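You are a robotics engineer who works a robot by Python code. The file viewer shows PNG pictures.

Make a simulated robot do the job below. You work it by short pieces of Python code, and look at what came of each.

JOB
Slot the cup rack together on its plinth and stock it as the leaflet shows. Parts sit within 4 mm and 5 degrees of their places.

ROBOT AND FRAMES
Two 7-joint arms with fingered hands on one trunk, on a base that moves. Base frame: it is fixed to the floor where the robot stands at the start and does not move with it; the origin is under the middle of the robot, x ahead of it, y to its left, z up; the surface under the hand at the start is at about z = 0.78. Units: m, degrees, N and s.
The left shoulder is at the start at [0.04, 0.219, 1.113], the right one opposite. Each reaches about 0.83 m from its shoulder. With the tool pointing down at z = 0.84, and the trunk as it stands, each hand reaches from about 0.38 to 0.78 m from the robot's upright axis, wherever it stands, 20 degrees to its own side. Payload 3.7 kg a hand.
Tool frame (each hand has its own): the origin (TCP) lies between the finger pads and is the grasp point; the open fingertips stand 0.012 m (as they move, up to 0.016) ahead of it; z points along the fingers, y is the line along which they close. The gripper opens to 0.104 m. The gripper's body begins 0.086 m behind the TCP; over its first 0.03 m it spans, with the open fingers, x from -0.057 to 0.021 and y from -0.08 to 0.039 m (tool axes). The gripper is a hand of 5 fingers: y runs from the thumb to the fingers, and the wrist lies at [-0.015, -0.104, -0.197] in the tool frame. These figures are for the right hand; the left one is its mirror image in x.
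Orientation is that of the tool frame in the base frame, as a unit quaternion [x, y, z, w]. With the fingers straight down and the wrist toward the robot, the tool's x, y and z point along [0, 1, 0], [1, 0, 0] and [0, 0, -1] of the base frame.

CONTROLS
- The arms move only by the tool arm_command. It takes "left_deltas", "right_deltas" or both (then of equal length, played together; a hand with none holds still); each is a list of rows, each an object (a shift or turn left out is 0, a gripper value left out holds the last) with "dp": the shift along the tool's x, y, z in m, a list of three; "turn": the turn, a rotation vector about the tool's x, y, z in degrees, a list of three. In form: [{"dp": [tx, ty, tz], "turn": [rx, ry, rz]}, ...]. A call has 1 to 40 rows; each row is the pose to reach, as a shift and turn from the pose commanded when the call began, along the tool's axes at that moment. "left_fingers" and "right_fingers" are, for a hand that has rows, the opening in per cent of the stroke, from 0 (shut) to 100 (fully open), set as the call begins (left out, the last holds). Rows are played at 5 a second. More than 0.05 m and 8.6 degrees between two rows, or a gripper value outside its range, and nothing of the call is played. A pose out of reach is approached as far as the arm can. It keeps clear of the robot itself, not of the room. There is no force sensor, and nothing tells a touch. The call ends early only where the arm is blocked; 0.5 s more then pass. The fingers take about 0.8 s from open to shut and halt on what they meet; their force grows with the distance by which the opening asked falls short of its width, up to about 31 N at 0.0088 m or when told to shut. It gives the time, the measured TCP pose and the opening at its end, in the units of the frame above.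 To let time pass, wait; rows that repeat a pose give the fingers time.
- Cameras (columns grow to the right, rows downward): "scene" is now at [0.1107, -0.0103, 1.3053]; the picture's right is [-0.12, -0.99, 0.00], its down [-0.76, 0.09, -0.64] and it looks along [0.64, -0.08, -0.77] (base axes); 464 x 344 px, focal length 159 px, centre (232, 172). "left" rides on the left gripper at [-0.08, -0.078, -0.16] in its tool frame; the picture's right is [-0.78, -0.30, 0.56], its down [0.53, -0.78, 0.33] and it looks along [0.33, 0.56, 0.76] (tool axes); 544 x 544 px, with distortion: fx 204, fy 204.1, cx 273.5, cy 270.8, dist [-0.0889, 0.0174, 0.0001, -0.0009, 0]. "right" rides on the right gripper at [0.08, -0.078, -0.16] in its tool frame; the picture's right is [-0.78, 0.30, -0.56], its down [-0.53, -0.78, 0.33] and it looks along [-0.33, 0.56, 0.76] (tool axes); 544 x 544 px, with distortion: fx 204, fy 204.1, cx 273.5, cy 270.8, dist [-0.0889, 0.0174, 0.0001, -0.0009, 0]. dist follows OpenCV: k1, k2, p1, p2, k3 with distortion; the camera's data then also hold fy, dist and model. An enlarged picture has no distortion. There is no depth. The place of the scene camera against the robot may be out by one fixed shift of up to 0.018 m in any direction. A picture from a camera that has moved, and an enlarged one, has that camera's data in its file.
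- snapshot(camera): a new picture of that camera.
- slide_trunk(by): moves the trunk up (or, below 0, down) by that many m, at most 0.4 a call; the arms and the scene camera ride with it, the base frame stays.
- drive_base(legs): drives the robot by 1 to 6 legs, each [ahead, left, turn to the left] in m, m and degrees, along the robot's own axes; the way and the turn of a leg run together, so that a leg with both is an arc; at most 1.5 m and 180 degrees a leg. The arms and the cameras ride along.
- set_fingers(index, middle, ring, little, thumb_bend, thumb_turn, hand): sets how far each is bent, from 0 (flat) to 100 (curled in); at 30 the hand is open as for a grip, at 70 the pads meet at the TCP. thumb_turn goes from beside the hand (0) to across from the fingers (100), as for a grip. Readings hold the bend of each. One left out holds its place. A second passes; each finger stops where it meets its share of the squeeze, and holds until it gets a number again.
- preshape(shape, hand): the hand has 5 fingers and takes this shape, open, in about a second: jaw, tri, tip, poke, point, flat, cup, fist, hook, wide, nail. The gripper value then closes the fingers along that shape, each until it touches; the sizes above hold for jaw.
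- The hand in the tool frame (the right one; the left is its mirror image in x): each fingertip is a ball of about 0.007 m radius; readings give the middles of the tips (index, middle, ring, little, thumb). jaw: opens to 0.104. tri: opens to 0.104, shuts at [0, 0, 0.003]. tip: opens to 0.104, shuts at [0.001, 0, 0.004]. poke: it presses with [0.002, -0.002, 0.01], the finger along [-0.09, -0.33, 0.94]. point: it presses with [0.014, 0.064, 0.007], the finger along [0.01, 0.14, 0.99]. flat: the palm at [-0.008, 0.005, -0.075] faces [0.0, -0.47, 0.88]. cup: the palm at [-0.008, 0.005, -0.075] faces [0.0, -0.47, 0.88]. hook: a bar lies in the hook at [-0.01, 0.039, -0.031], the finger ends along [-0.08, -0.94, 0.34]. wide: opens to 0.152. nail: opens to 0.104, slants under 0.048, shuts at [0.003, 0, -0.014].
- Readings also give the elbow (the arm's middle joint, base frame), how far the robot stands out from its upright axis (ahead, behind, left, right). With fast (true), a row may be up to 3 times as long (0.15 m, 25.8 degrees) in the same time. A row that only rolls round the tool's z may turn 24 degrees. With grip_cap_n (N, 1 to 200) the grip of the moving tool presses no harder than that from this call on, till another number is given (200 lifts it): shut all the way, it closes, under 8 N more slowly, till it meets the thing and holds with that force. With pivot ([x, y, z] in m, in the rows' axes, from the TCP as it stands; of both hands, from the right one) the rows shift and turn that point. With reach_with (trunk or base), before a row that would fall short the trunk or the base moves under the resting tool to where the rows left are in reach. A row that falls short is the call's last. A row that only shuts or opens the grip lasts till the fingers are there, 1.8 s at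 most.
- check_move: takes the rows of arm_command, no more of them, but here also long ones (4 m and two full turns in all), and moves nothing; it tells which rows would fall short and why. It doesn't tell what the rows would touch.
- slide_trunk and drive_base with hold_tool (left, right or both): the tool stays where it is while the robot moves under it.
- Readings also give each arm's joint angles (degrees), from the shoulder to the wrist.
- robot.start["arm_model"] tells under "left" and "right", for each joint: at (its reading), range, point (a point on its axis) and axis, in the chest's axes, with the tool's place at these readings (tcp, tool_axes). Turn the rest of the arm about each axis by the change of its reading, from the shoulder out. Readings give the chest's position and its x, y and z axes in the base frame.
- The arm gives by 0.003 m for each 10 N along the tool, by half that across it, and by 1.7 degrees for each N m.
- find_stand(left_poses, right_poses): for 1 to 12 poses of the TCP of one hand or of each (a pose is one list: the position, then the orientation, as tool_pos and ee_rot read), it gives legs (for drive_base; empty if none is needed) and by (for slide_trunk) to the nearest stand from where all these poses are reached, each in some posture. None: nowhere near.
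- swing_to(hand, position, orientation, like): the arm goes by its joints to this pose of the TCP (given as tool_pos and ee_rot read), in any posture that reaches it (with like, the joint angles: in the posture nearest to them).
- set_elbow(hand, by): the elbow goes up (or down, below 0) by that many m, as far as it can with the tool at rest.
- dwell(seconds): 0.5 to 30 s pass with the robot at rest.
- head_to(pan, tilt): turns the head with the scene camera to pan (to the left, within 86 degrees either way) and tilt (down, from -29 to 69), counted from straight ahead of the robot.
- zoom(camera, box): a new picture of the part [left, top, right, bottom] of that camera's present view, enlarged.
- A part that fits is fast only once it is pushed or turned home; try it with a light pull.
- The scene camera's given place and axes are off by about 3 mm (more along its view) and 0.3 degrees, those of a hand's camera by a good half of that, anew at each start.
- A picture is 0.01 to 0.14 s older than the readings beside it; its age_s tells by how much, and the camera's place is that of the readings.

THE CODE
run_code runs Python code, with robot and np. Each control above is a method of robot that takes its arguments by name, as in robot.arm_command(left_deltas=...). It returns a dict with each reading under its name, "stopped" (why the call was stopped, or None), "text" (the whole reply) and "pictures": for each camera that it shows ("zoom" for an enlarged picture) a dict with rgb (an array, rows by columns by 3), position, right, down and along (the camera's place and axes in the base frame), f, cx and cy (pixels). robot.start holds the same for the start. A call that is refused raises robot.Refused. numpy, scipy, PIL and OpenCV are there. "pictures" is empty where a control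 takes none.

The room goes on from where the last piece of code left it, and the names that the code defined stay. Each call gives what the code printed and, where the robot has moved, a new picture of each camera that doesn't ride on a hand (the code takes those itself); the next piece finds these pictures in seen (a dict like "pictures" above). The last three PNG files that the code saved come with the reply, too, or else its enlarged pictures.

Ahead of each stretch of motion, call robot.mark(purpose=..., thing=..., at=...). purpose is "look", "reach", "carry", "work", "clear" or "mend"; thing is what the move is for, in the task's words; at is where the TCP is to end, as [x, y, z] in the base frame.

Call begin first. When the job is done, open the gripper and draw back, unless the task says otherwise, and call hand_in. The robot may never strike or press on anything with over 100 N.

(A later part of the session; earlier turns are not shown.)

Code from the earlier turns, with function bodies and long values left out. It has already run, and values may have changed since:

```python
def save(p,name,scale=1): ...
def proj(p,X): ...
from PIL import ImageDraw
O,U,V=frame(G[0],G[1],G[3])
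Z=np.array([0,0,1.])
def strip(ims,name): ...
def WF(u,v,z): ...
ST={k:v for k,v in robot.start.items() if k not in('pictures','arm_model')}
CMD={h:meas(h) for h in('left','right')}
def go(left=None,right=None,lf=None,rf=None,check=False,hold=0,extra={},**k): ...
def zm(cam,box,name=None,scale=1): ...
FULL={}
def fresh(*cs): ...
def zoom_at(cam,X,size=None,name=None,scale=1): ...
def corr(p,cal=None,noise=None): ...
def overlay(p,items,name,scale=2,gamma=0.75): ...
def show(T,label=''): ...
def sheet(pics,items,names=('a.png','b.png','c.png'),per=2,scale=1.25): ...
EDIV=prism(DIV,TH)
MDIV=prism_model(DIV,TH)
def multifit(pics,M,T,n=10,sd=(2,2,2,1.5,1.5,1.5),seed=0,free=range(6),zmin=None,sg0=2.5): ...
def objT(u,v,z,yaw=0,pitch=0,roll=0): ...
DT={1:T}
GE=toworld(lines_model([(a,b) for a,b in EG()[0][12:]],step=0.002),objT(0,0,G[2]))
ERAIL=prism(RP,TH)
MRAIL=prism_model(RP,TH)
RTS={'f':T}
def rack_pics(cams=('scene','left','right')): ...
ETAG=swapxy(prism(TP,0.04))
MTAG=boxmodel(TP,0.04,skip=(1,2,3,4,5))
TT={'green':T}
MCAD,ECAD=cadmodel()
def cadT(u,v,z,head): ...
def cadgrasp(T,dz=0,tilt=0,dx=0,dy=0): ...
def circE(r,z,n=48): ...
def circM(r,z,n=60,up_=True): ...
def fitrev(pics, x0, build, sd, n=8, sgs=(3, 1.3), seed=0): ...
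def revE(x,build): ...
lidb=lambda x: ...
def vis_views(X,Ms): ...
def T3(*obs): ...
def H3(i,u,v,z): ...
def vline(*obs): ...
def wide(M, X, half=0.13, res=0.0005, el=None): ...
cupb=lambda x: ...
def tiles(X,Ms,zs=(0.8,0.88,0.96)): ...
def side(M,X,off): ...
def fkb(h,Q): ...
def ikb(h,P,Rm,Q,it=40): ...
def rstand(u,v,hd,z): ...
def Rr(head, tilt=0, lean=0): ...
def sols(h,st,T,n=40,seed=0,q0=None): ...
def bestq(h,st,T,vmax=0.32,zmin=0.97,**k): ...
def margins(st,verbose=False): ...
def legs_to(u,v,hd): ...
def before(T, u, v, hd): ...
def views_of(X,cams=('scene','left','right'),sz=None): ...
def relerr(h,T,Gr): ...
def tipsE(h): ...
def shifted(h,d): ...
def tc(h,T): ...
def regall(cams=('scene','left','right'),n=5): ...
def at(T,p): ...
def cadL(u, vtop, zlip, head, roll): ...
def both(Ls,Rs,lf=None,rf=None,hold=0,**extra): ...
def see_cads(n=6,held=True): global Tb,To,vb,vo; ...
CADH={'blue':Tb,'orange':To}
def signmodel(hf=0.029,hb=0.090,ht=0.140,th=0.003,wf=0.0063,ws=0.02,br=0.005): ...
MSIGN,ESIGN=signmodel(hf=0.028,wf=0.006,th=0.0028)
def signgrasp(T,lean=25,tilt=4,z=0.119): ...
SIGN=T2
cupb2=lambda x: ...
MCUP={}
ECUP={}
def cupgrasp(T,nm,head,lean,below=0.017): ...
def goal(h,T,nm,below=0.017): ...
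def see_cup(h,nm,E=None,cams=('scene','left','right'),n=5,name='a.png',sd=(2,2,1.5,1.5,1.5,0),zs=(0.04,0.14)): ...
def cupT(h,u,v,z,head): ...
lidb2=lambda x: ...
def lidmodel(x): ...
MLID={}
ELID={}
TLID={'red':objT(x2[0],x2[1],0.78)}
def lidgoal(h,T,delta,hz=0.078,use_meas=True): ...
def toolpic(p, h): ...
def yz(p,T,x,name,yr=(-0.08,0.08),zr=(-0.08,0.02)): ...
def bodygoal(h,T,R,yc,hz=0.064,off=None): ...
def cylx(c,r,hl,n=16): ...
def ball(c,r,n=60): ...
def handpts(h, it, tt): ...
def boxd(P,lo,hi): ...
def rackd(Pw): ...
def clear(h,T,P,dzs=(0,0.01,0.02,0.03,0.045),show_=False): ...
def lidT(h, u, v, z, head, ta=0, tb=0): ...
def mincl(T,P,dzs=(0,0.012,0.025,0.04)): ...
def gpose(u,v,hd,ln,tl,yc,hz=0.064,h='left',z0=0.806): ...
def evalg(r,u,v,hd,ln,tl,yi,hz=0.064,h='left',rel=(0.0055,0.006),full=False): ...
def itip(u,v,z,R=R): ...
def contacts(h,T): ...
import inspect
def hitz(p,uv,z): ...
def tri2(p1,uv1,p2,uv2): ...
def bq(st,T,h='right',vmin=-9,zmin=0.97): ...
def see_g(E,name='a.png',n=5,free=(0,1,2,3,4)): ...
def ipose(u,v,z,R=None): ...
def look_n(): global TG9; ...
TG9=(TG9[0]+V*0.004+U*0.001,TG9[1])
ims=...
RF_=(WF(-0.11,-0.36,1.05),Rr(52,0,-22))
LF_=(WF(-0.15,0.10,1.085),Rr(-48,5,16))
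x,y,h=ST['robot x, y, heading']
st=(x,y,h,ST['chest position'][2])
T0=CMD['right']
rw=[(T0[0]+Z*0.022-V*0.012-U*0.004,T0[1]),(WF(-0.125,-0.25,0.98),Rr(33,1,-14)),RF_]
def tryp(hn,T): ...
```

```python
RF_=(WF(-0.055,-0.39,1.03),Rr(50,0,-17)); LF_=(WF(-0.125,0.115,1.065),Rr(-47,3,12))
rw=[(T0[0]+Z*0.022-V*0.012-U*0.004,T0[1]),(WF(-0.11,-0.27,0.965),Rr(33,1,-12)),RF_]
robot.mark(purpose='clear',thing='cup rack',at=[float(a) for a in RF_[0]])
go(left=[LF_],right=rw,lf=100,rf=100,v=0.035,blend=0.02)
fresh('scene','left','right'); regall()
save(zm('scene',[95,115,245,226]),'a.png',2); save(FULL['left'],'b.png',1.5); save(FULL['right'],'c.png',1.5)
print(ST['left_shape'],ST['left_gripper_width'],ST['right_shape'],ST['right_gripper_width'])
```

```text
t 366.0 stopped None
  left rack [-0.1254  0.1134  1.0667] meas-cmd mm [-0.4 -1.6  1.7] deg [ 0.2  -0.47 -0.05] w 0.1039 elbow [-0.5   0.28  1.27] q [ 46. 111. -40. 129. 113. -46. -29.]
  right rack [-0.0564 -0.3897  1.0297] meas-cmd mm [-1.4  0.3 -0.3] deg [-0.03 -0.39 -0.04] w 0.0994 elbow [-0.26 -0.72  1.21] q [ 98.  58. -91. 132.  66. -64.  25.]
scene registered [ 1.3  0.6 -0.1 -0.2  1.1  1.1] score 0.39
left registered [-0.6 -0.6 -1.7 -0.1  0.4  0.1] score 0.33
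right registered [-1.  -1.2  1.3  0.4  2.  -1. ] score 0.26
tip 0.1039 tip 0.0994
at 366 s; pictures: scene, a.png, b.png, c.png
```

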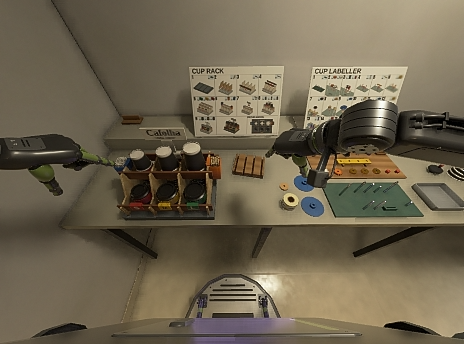

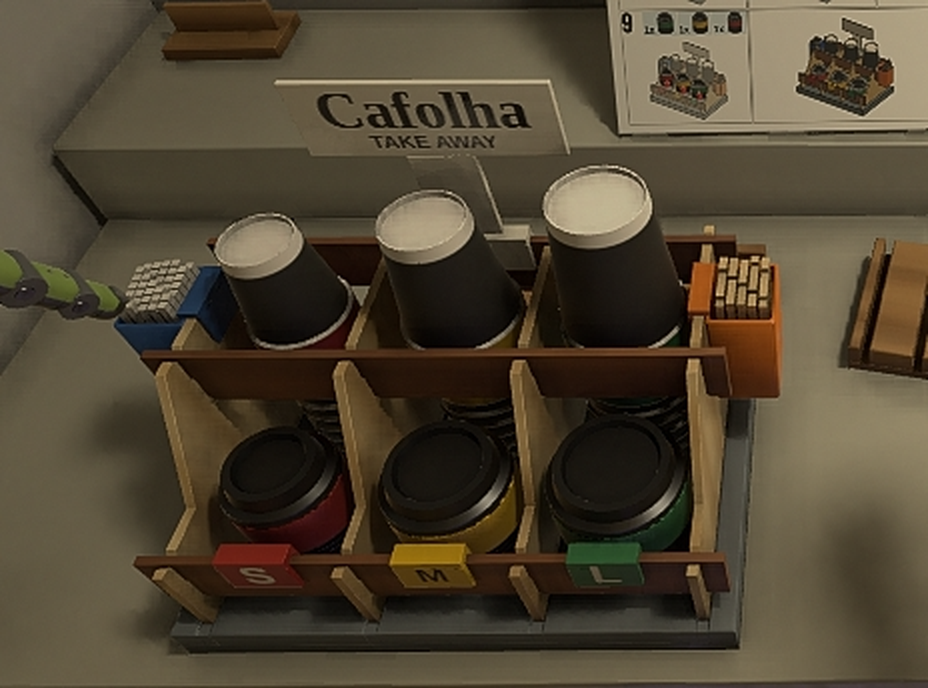

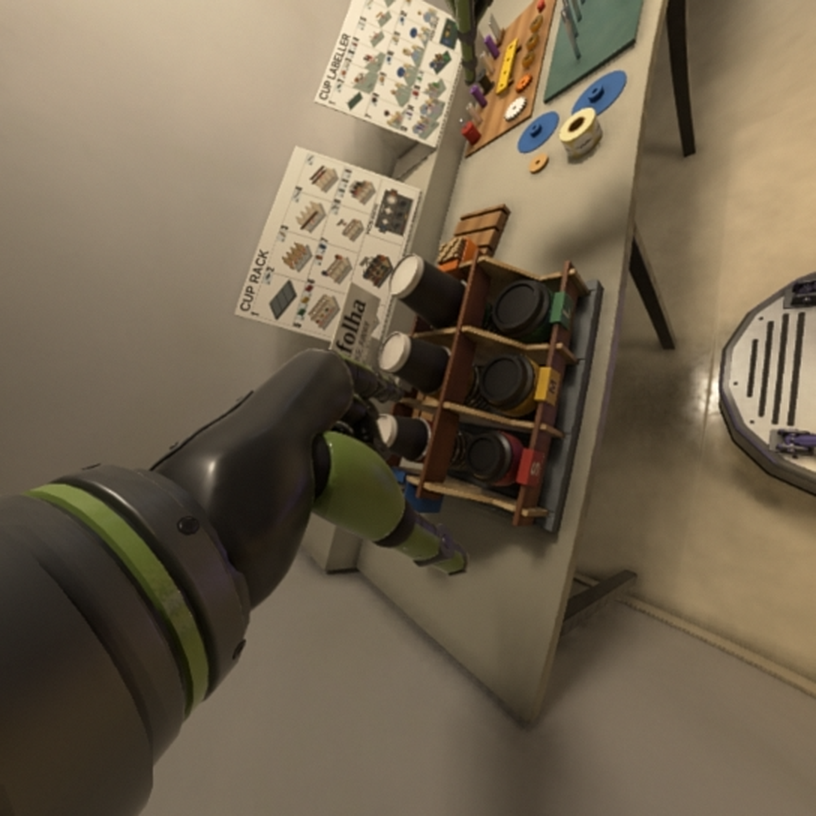

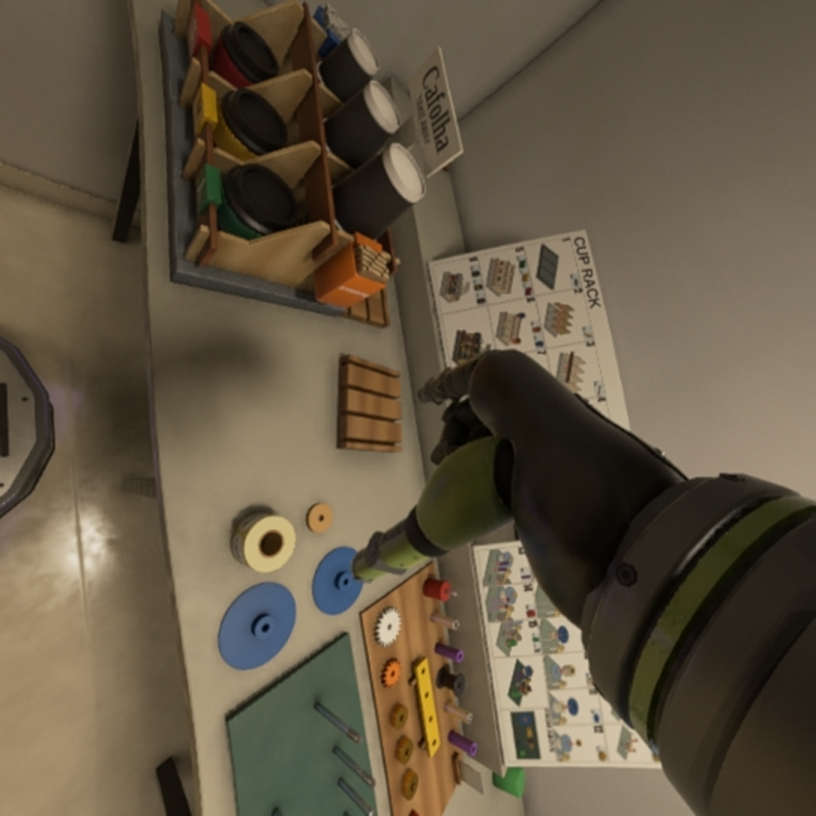

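```python
cams=('scene','left','right'); PPn=rack_pics(cams); psall=sum(PPn.values(),[])
def pics_at(X,sz=(45,70,70)): return [p for p in (zoom_at(c,X,s_) for c,s_ in zip(cams,sz)) if p]
items=[]
for i in DT:
    T,_=multifit(psall,MDIV,DT[i],n=1,sd=(0,0,0,0,0,0),zmin=0.81,sg0=2); show(DT[i],'div%d old'%i); show(T,'div%d now'%i); items.append((EDIV,T,(255,0,255,130)))
for k_ in RTS:
    T,_=multifit(psall,MRAIL,RTS[k_],n=1,sd=(0,0,0,0,0,0),sg0=2); show(RTS[k_],'rail '+k_+' old'); show(T,'rail '+k_+' now'); items.append((ERAIL,T,(0,255,255,130)))
for nm,v in(('green',-0.1),('yellow',0),('red',0.1)):
    T,_=multifit(pics_at(WF(-0.045,v,0.87)),MLID[nm],objT(-0.0455,v,0.806),n=3,sd=(1,1,0.5,0,0,0),free=(0,1,2)); show(T,'lids '+nm); items.append((ELID[nm],T,(255,255,0,90)))
    T,_=multifit(pics_at(WF(0.048,v,0.95),(55,90,90))+pics_at(WF(0.02,v,0.85))[:2],MCUP[nm],objT(0.048,v,0.806),n=3,sd=(1,1,0.5,0.5,0.5,0),free=(0,1,2,3,4)); show(T,'cups '+nm); items.append((ECUP[nm],T,(0,255,0,90)))
print(type(SIGN),type(CADH))
pz=[zm('scene',[105,120,235,216])]; sheet(pz,items,names=('a.png',),scale=2.8)
save(zm('scene',[218,114,282,140]),'b.png',3)
```

```text
scores [0.279]
div1 old rack pos mm [  0.9 150.1 789.6] yaw,pitch,roll [ 0.04 -0.05 -0.06]
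div1 now rack pos mm [  0.8 150.8 789.6] yaw,pitch,roll [ 0.03 -0.13  0.12]
scores [0.361]
div2 old rack pos mm [  0.4  50.5 789.4] yaw,pitch,roll [-0.07  0.04 -0.26]
div2 now rack pos mm [  0.6  50.6 789.4] yaw,pitch,roll [ 0.   -0.07  0.2 ]
scores [0.399]
div3 old rack pos mm [ -0.1 -50.2 789.5] yaw,pitch,roll [-0.28 -0.13 -0.22]
div3 now rack pos mm [  0.6 -49.4 789.2] yaw,pitch,roll [-0.01 -0.05  0.14]
scores [0.377]
div4 old rack pos mm [   0.9 -150.5  789.1] yaw,pitch,roll [-0.2   0.01 -0.48]
div4 now rack pos mm [   1.  -150.4  789.4] yaw,pitch,roll [-0.46 -0.33 -0.32]
scores [0.36]
rail f old rack pos mm [-93.8  -0.2 823.2] yaw,pitch,roll [-90.08  -0.02   0.36]
rail f now rack pos mm [-93.9   0.5 822.9] yaw,pitch,roll [-90.02   0.13   0.26]
scores [0.413]
rail m old rack pos mm [  0.5   0.5 892.5] yaw,pitch,roll [-90.   0.   0.]
rail m now rack pos mm [  1.4   0.7 892. ] yaw,pitch,roll [-90.17  -0.15   0.48]
scores [0.152]
rail b old rack pos mm [ 95.    0.5 892.5] yaw,pitch,roll [-90.   0.   0.]
rail b now rack pos mm [ 96.5   0.7 891.5] yaw,pitch,roll [-90.28  -0.31   1.07]
scores [0.366 0.366 0.366]
lids green rack pos mm [ -45.1 -100.2  806. ] yaw,pitch,roll [0. 0. 0.]
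scores [0.357 0.357 0.357]
cups green rack pos mm [  48.7 -101.2  806.6] yaw,pitch,roll [ 0.   -0.15 -0.45]
scores [0.38 0.38 0.38]
lids yellow rack pos mm [-46.3   0.3 806.2] yaw,pitch,roll [0. 0. 0.]
scores [0.41 0.41 0.41]
cups yellow rack pos mm [ 48.3  -0.6 806. ] yaw,pitch,roll [ 0.   -0.34 -0.23]
scores [0.346 0.346 0.346]
lids red rack pos mm [-45.1  98.5 806.4] yaw,pitch,roll [0. 0. 0.]
scores [0.399 0.399 0.398]
cups red rack pos mm [ 49.3  99.8 806. ] yaw,pitch,roll [-0.   -0.04 -0.45]
<class 'tuple'> <class 'dict'>
at 366 s; pictures: a.png, b.png
```

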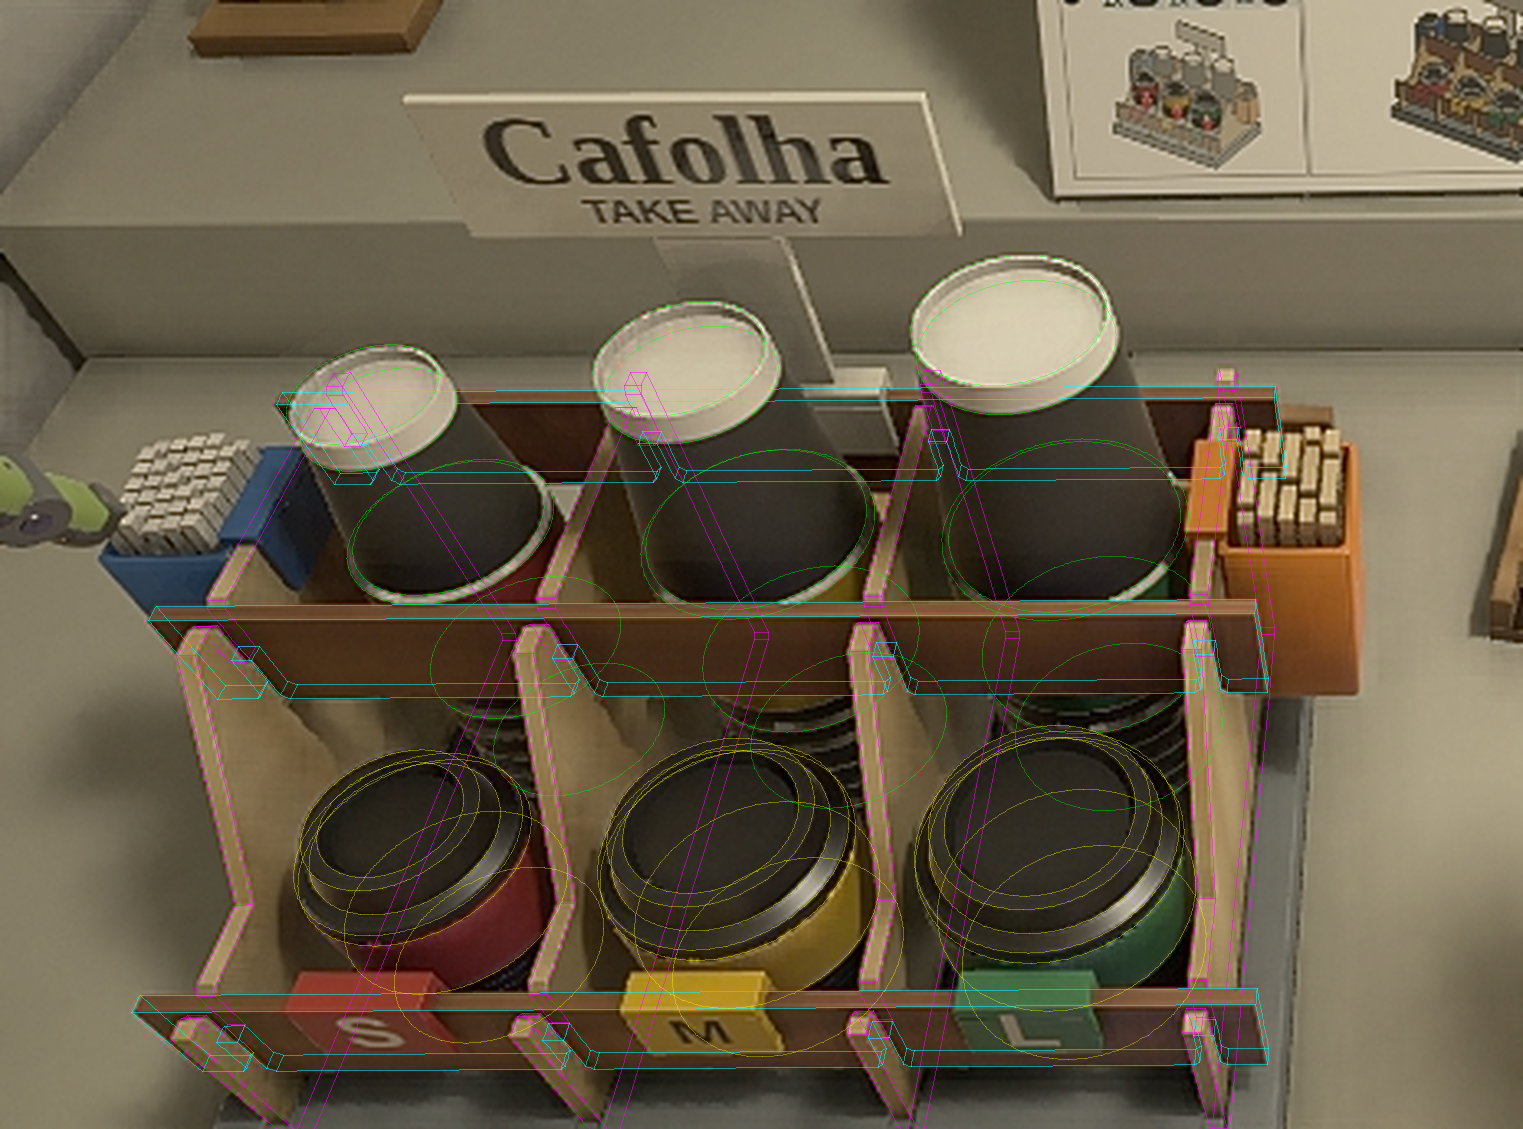

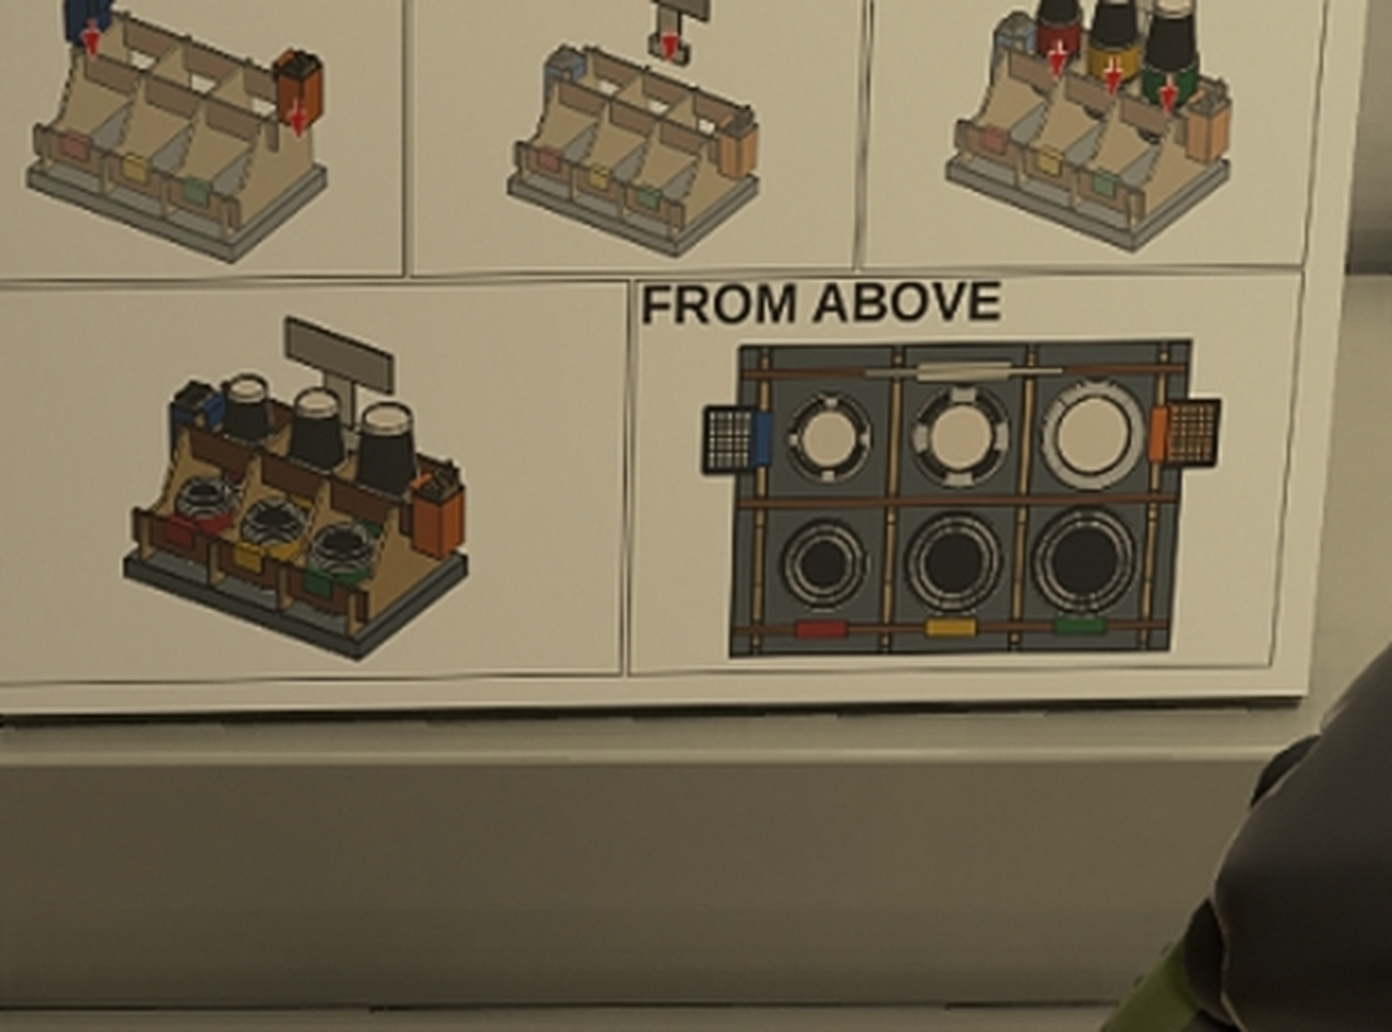

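```python
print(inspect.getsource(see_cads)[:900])
psg=pics_at(WF(0.095,0,1.02),(60,110,110))+pics_at(WF(0.095,0,0.94),(40,60,60))
T,_=multifit(psg,MSIGN,SIGN,n=4,sd=(1,1,0.5,0.5,0.5,0.5)); show(SIGN,'sign old'); show(T,'sign now'); SG2=T
ims=[overlay(p,[(ESIGN,T,(255,0,255,130))],None,520/p['rgb'].shape[1]) for p in psg[:3]]; strip(ims,'a.png')
ims=[]
for k_,T0_ in CADH.items():
    M_=MCAD[k_] if isinstance(MCAD,dict) else MCAD; E_=ECAD[k_] if isinstance(ECAD,dict) else ECAD
    ps=pics_at(T0_[0]+T0_[1]@M_[:,:3].mean(0),(45,80,80)); T,_=multifit(ps,M_,T0_,n=4,sd=(1,1,0.5,0.5,0.5,0.5)); show(T0_,k_+' old'); show(T,k_+' now')
    ims+=[overlay(p,[(E_,T,(0,255,255,130))],None,310/p['rgb'].shape[1]) for p in ps]
strip(ims,'b.png')
ims=[]
for c,v in(('scene',-0.15),('scene',0.15),('left',-0.15),('left',0.15),('right',-0.15)):
    p=zoom_at(c,WF(-0.108,v,0.806),22 if c=='scene' else 34); im=overlay(p,[],None,370/p['rgb'].shape[1]); d=ImageDraw.Draw(im); uv=proj(corr(p),GE[:,:3])*370/p['rgb'].shape[1]
    for a,b in uv: d.ellipse([a-1,b-1,a+1,b+1],fill=(255,0,0))
    ims.append(im)
strip(ims,'c.png')
```

```text
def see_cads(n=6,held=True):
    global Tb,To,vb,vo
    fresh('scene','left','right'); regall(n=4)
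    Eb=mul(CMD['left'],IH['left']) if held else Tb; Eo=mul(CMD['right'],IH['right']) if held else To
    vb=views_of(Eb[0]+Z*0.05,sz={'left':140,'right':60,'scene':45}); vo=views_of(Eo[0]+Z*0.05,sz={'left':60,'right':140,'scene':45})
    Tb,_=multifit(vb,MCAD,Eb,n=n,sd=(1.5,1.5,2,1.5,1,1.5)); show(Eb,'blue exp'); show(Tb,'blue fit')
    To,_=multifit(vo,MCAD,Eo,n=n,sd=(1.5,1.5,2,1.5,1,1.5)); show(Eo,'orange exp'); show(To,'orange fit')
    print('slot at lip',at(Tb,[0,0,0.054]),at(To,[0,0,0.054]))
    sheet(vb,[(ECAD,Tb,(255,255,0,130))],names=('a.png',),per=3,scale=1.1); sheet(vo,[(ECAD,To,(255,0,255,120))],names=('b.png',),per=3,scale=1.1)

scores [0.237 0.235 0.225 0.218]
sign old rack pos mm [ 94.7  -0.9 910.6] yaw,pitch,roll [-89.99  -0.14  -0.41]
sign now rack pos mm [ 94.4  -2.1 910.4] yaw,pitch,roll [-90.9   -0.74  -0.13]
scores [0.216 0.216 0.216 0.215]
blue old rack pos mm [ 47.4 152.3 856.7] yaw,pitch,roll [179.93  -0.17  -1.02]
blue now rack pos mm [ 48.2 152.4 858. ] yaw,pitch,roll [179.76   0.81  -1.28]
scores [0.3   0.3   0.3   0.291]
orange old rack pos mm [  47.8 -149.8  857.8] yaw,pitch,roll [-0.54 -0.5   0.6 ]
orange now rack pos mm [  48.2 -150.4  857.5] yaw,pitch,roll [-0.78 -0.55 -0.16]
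at 366 s; pictures: a.png, b.png, c.png
```

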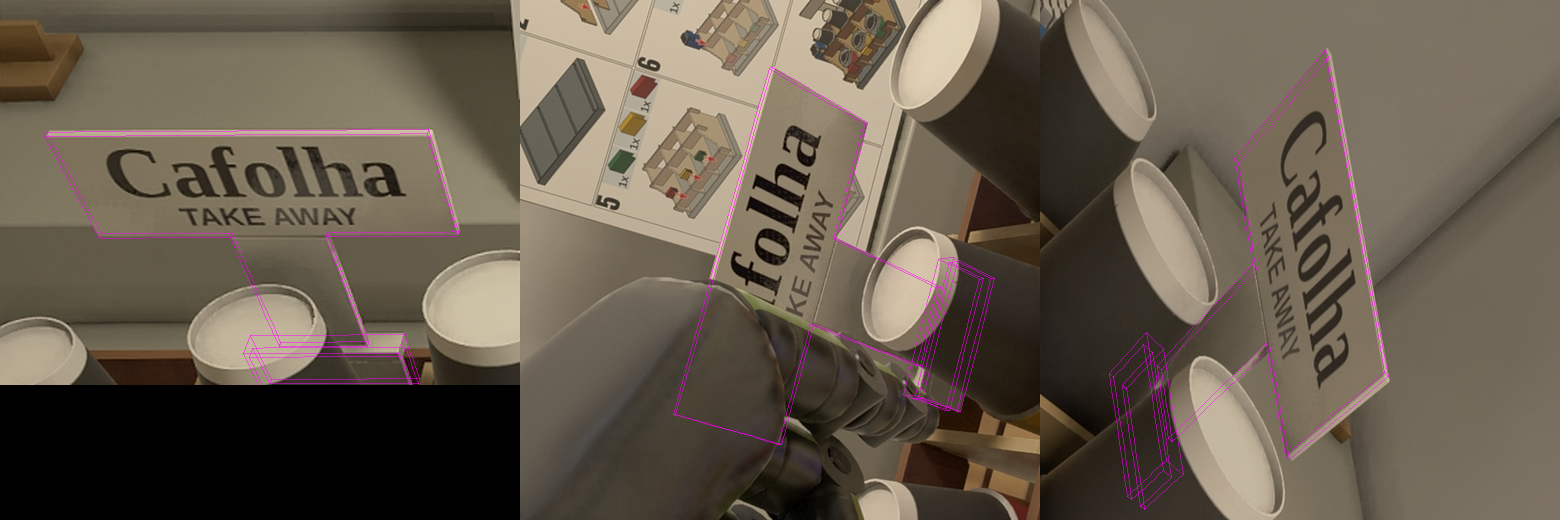

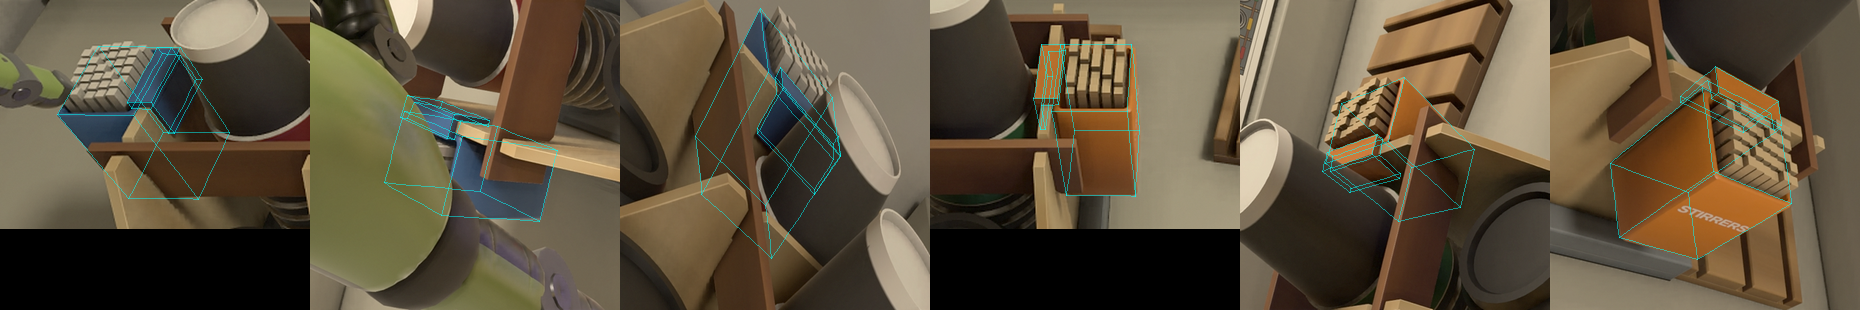

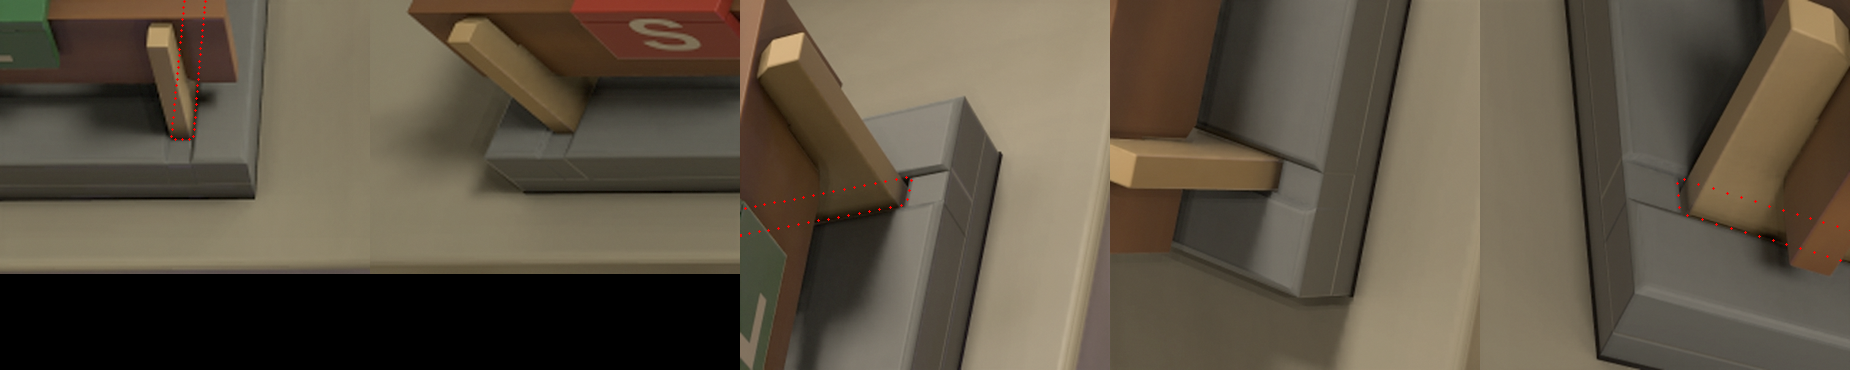

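```python
for z in(0.0,0.022,0.07,0.14): print(z,'old',at(SIGN,[0,0,z]),'now',at(SG2,[0,0,z]))
T,_=multifit(psg,MSIGN,SIGN,n=4,sd=(1,1,0.5,0,0,0),free=(0,1,2)); show(T,'shift only')
for c,p in zip(cams,psg[:3]):
    T,_=multifit([p],MSIGN,SIGN,n=3,sd=(0,1,0,0,0,0),free=(0,1)); show(T,c)
for k_ in CADH: print(k_,at(CADH[k_],[0,0,0.054]),at(CADH[k_],[0,0,0.08]))
```

```text
0.0 old [ 94.7  -0.9 910.6] now [ 94.4  -2.1 910.4]
0.022 old [ 94.8  -0.8 932.6] now [ 94.4  -1.8 932.4]
0.07 old [ 95.2  -0.7 980.6] now [ 94.5  -1.2 980.4]
0.14 old [  95.7   -0.5 1050.6] now [  94.7   -0.3 1050.4]
scores [0.237 0.237 0.216 0.216]
shift only rack pos mm [ 94.   -1.5 910.6] yaw,pitch,roll [-89.99  -0.14  -0.41]
scores [0.368 0.368 0.366]
scene rack pos mm [ 93.7  -1.6 910.6] yaw,pitch,roll [-89.99  -0.14  -0.41]
scores [0.202 0.202 0.202]
left rack pos mm [ 90.8  -0.6 910.6] yaw,pitch,roll [-89.99  -0.14  -0.41]
scores [0.267 0.267 0.267]
right rack pos mm [ 94.7  -0.5 910.6] yaw,pitch,roll [-89.99  -0.14  -0.41]
blue [ 47.5 151.3 910.7] [ 47.6 150.9 936.7]
orange [  47.3 -150.4  911.8] [  47.1 -150.6  937.8]
at 366 s; pictures: none, as the robot has not moved
```

Request:
hand_in()

```text
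Handed in.
```

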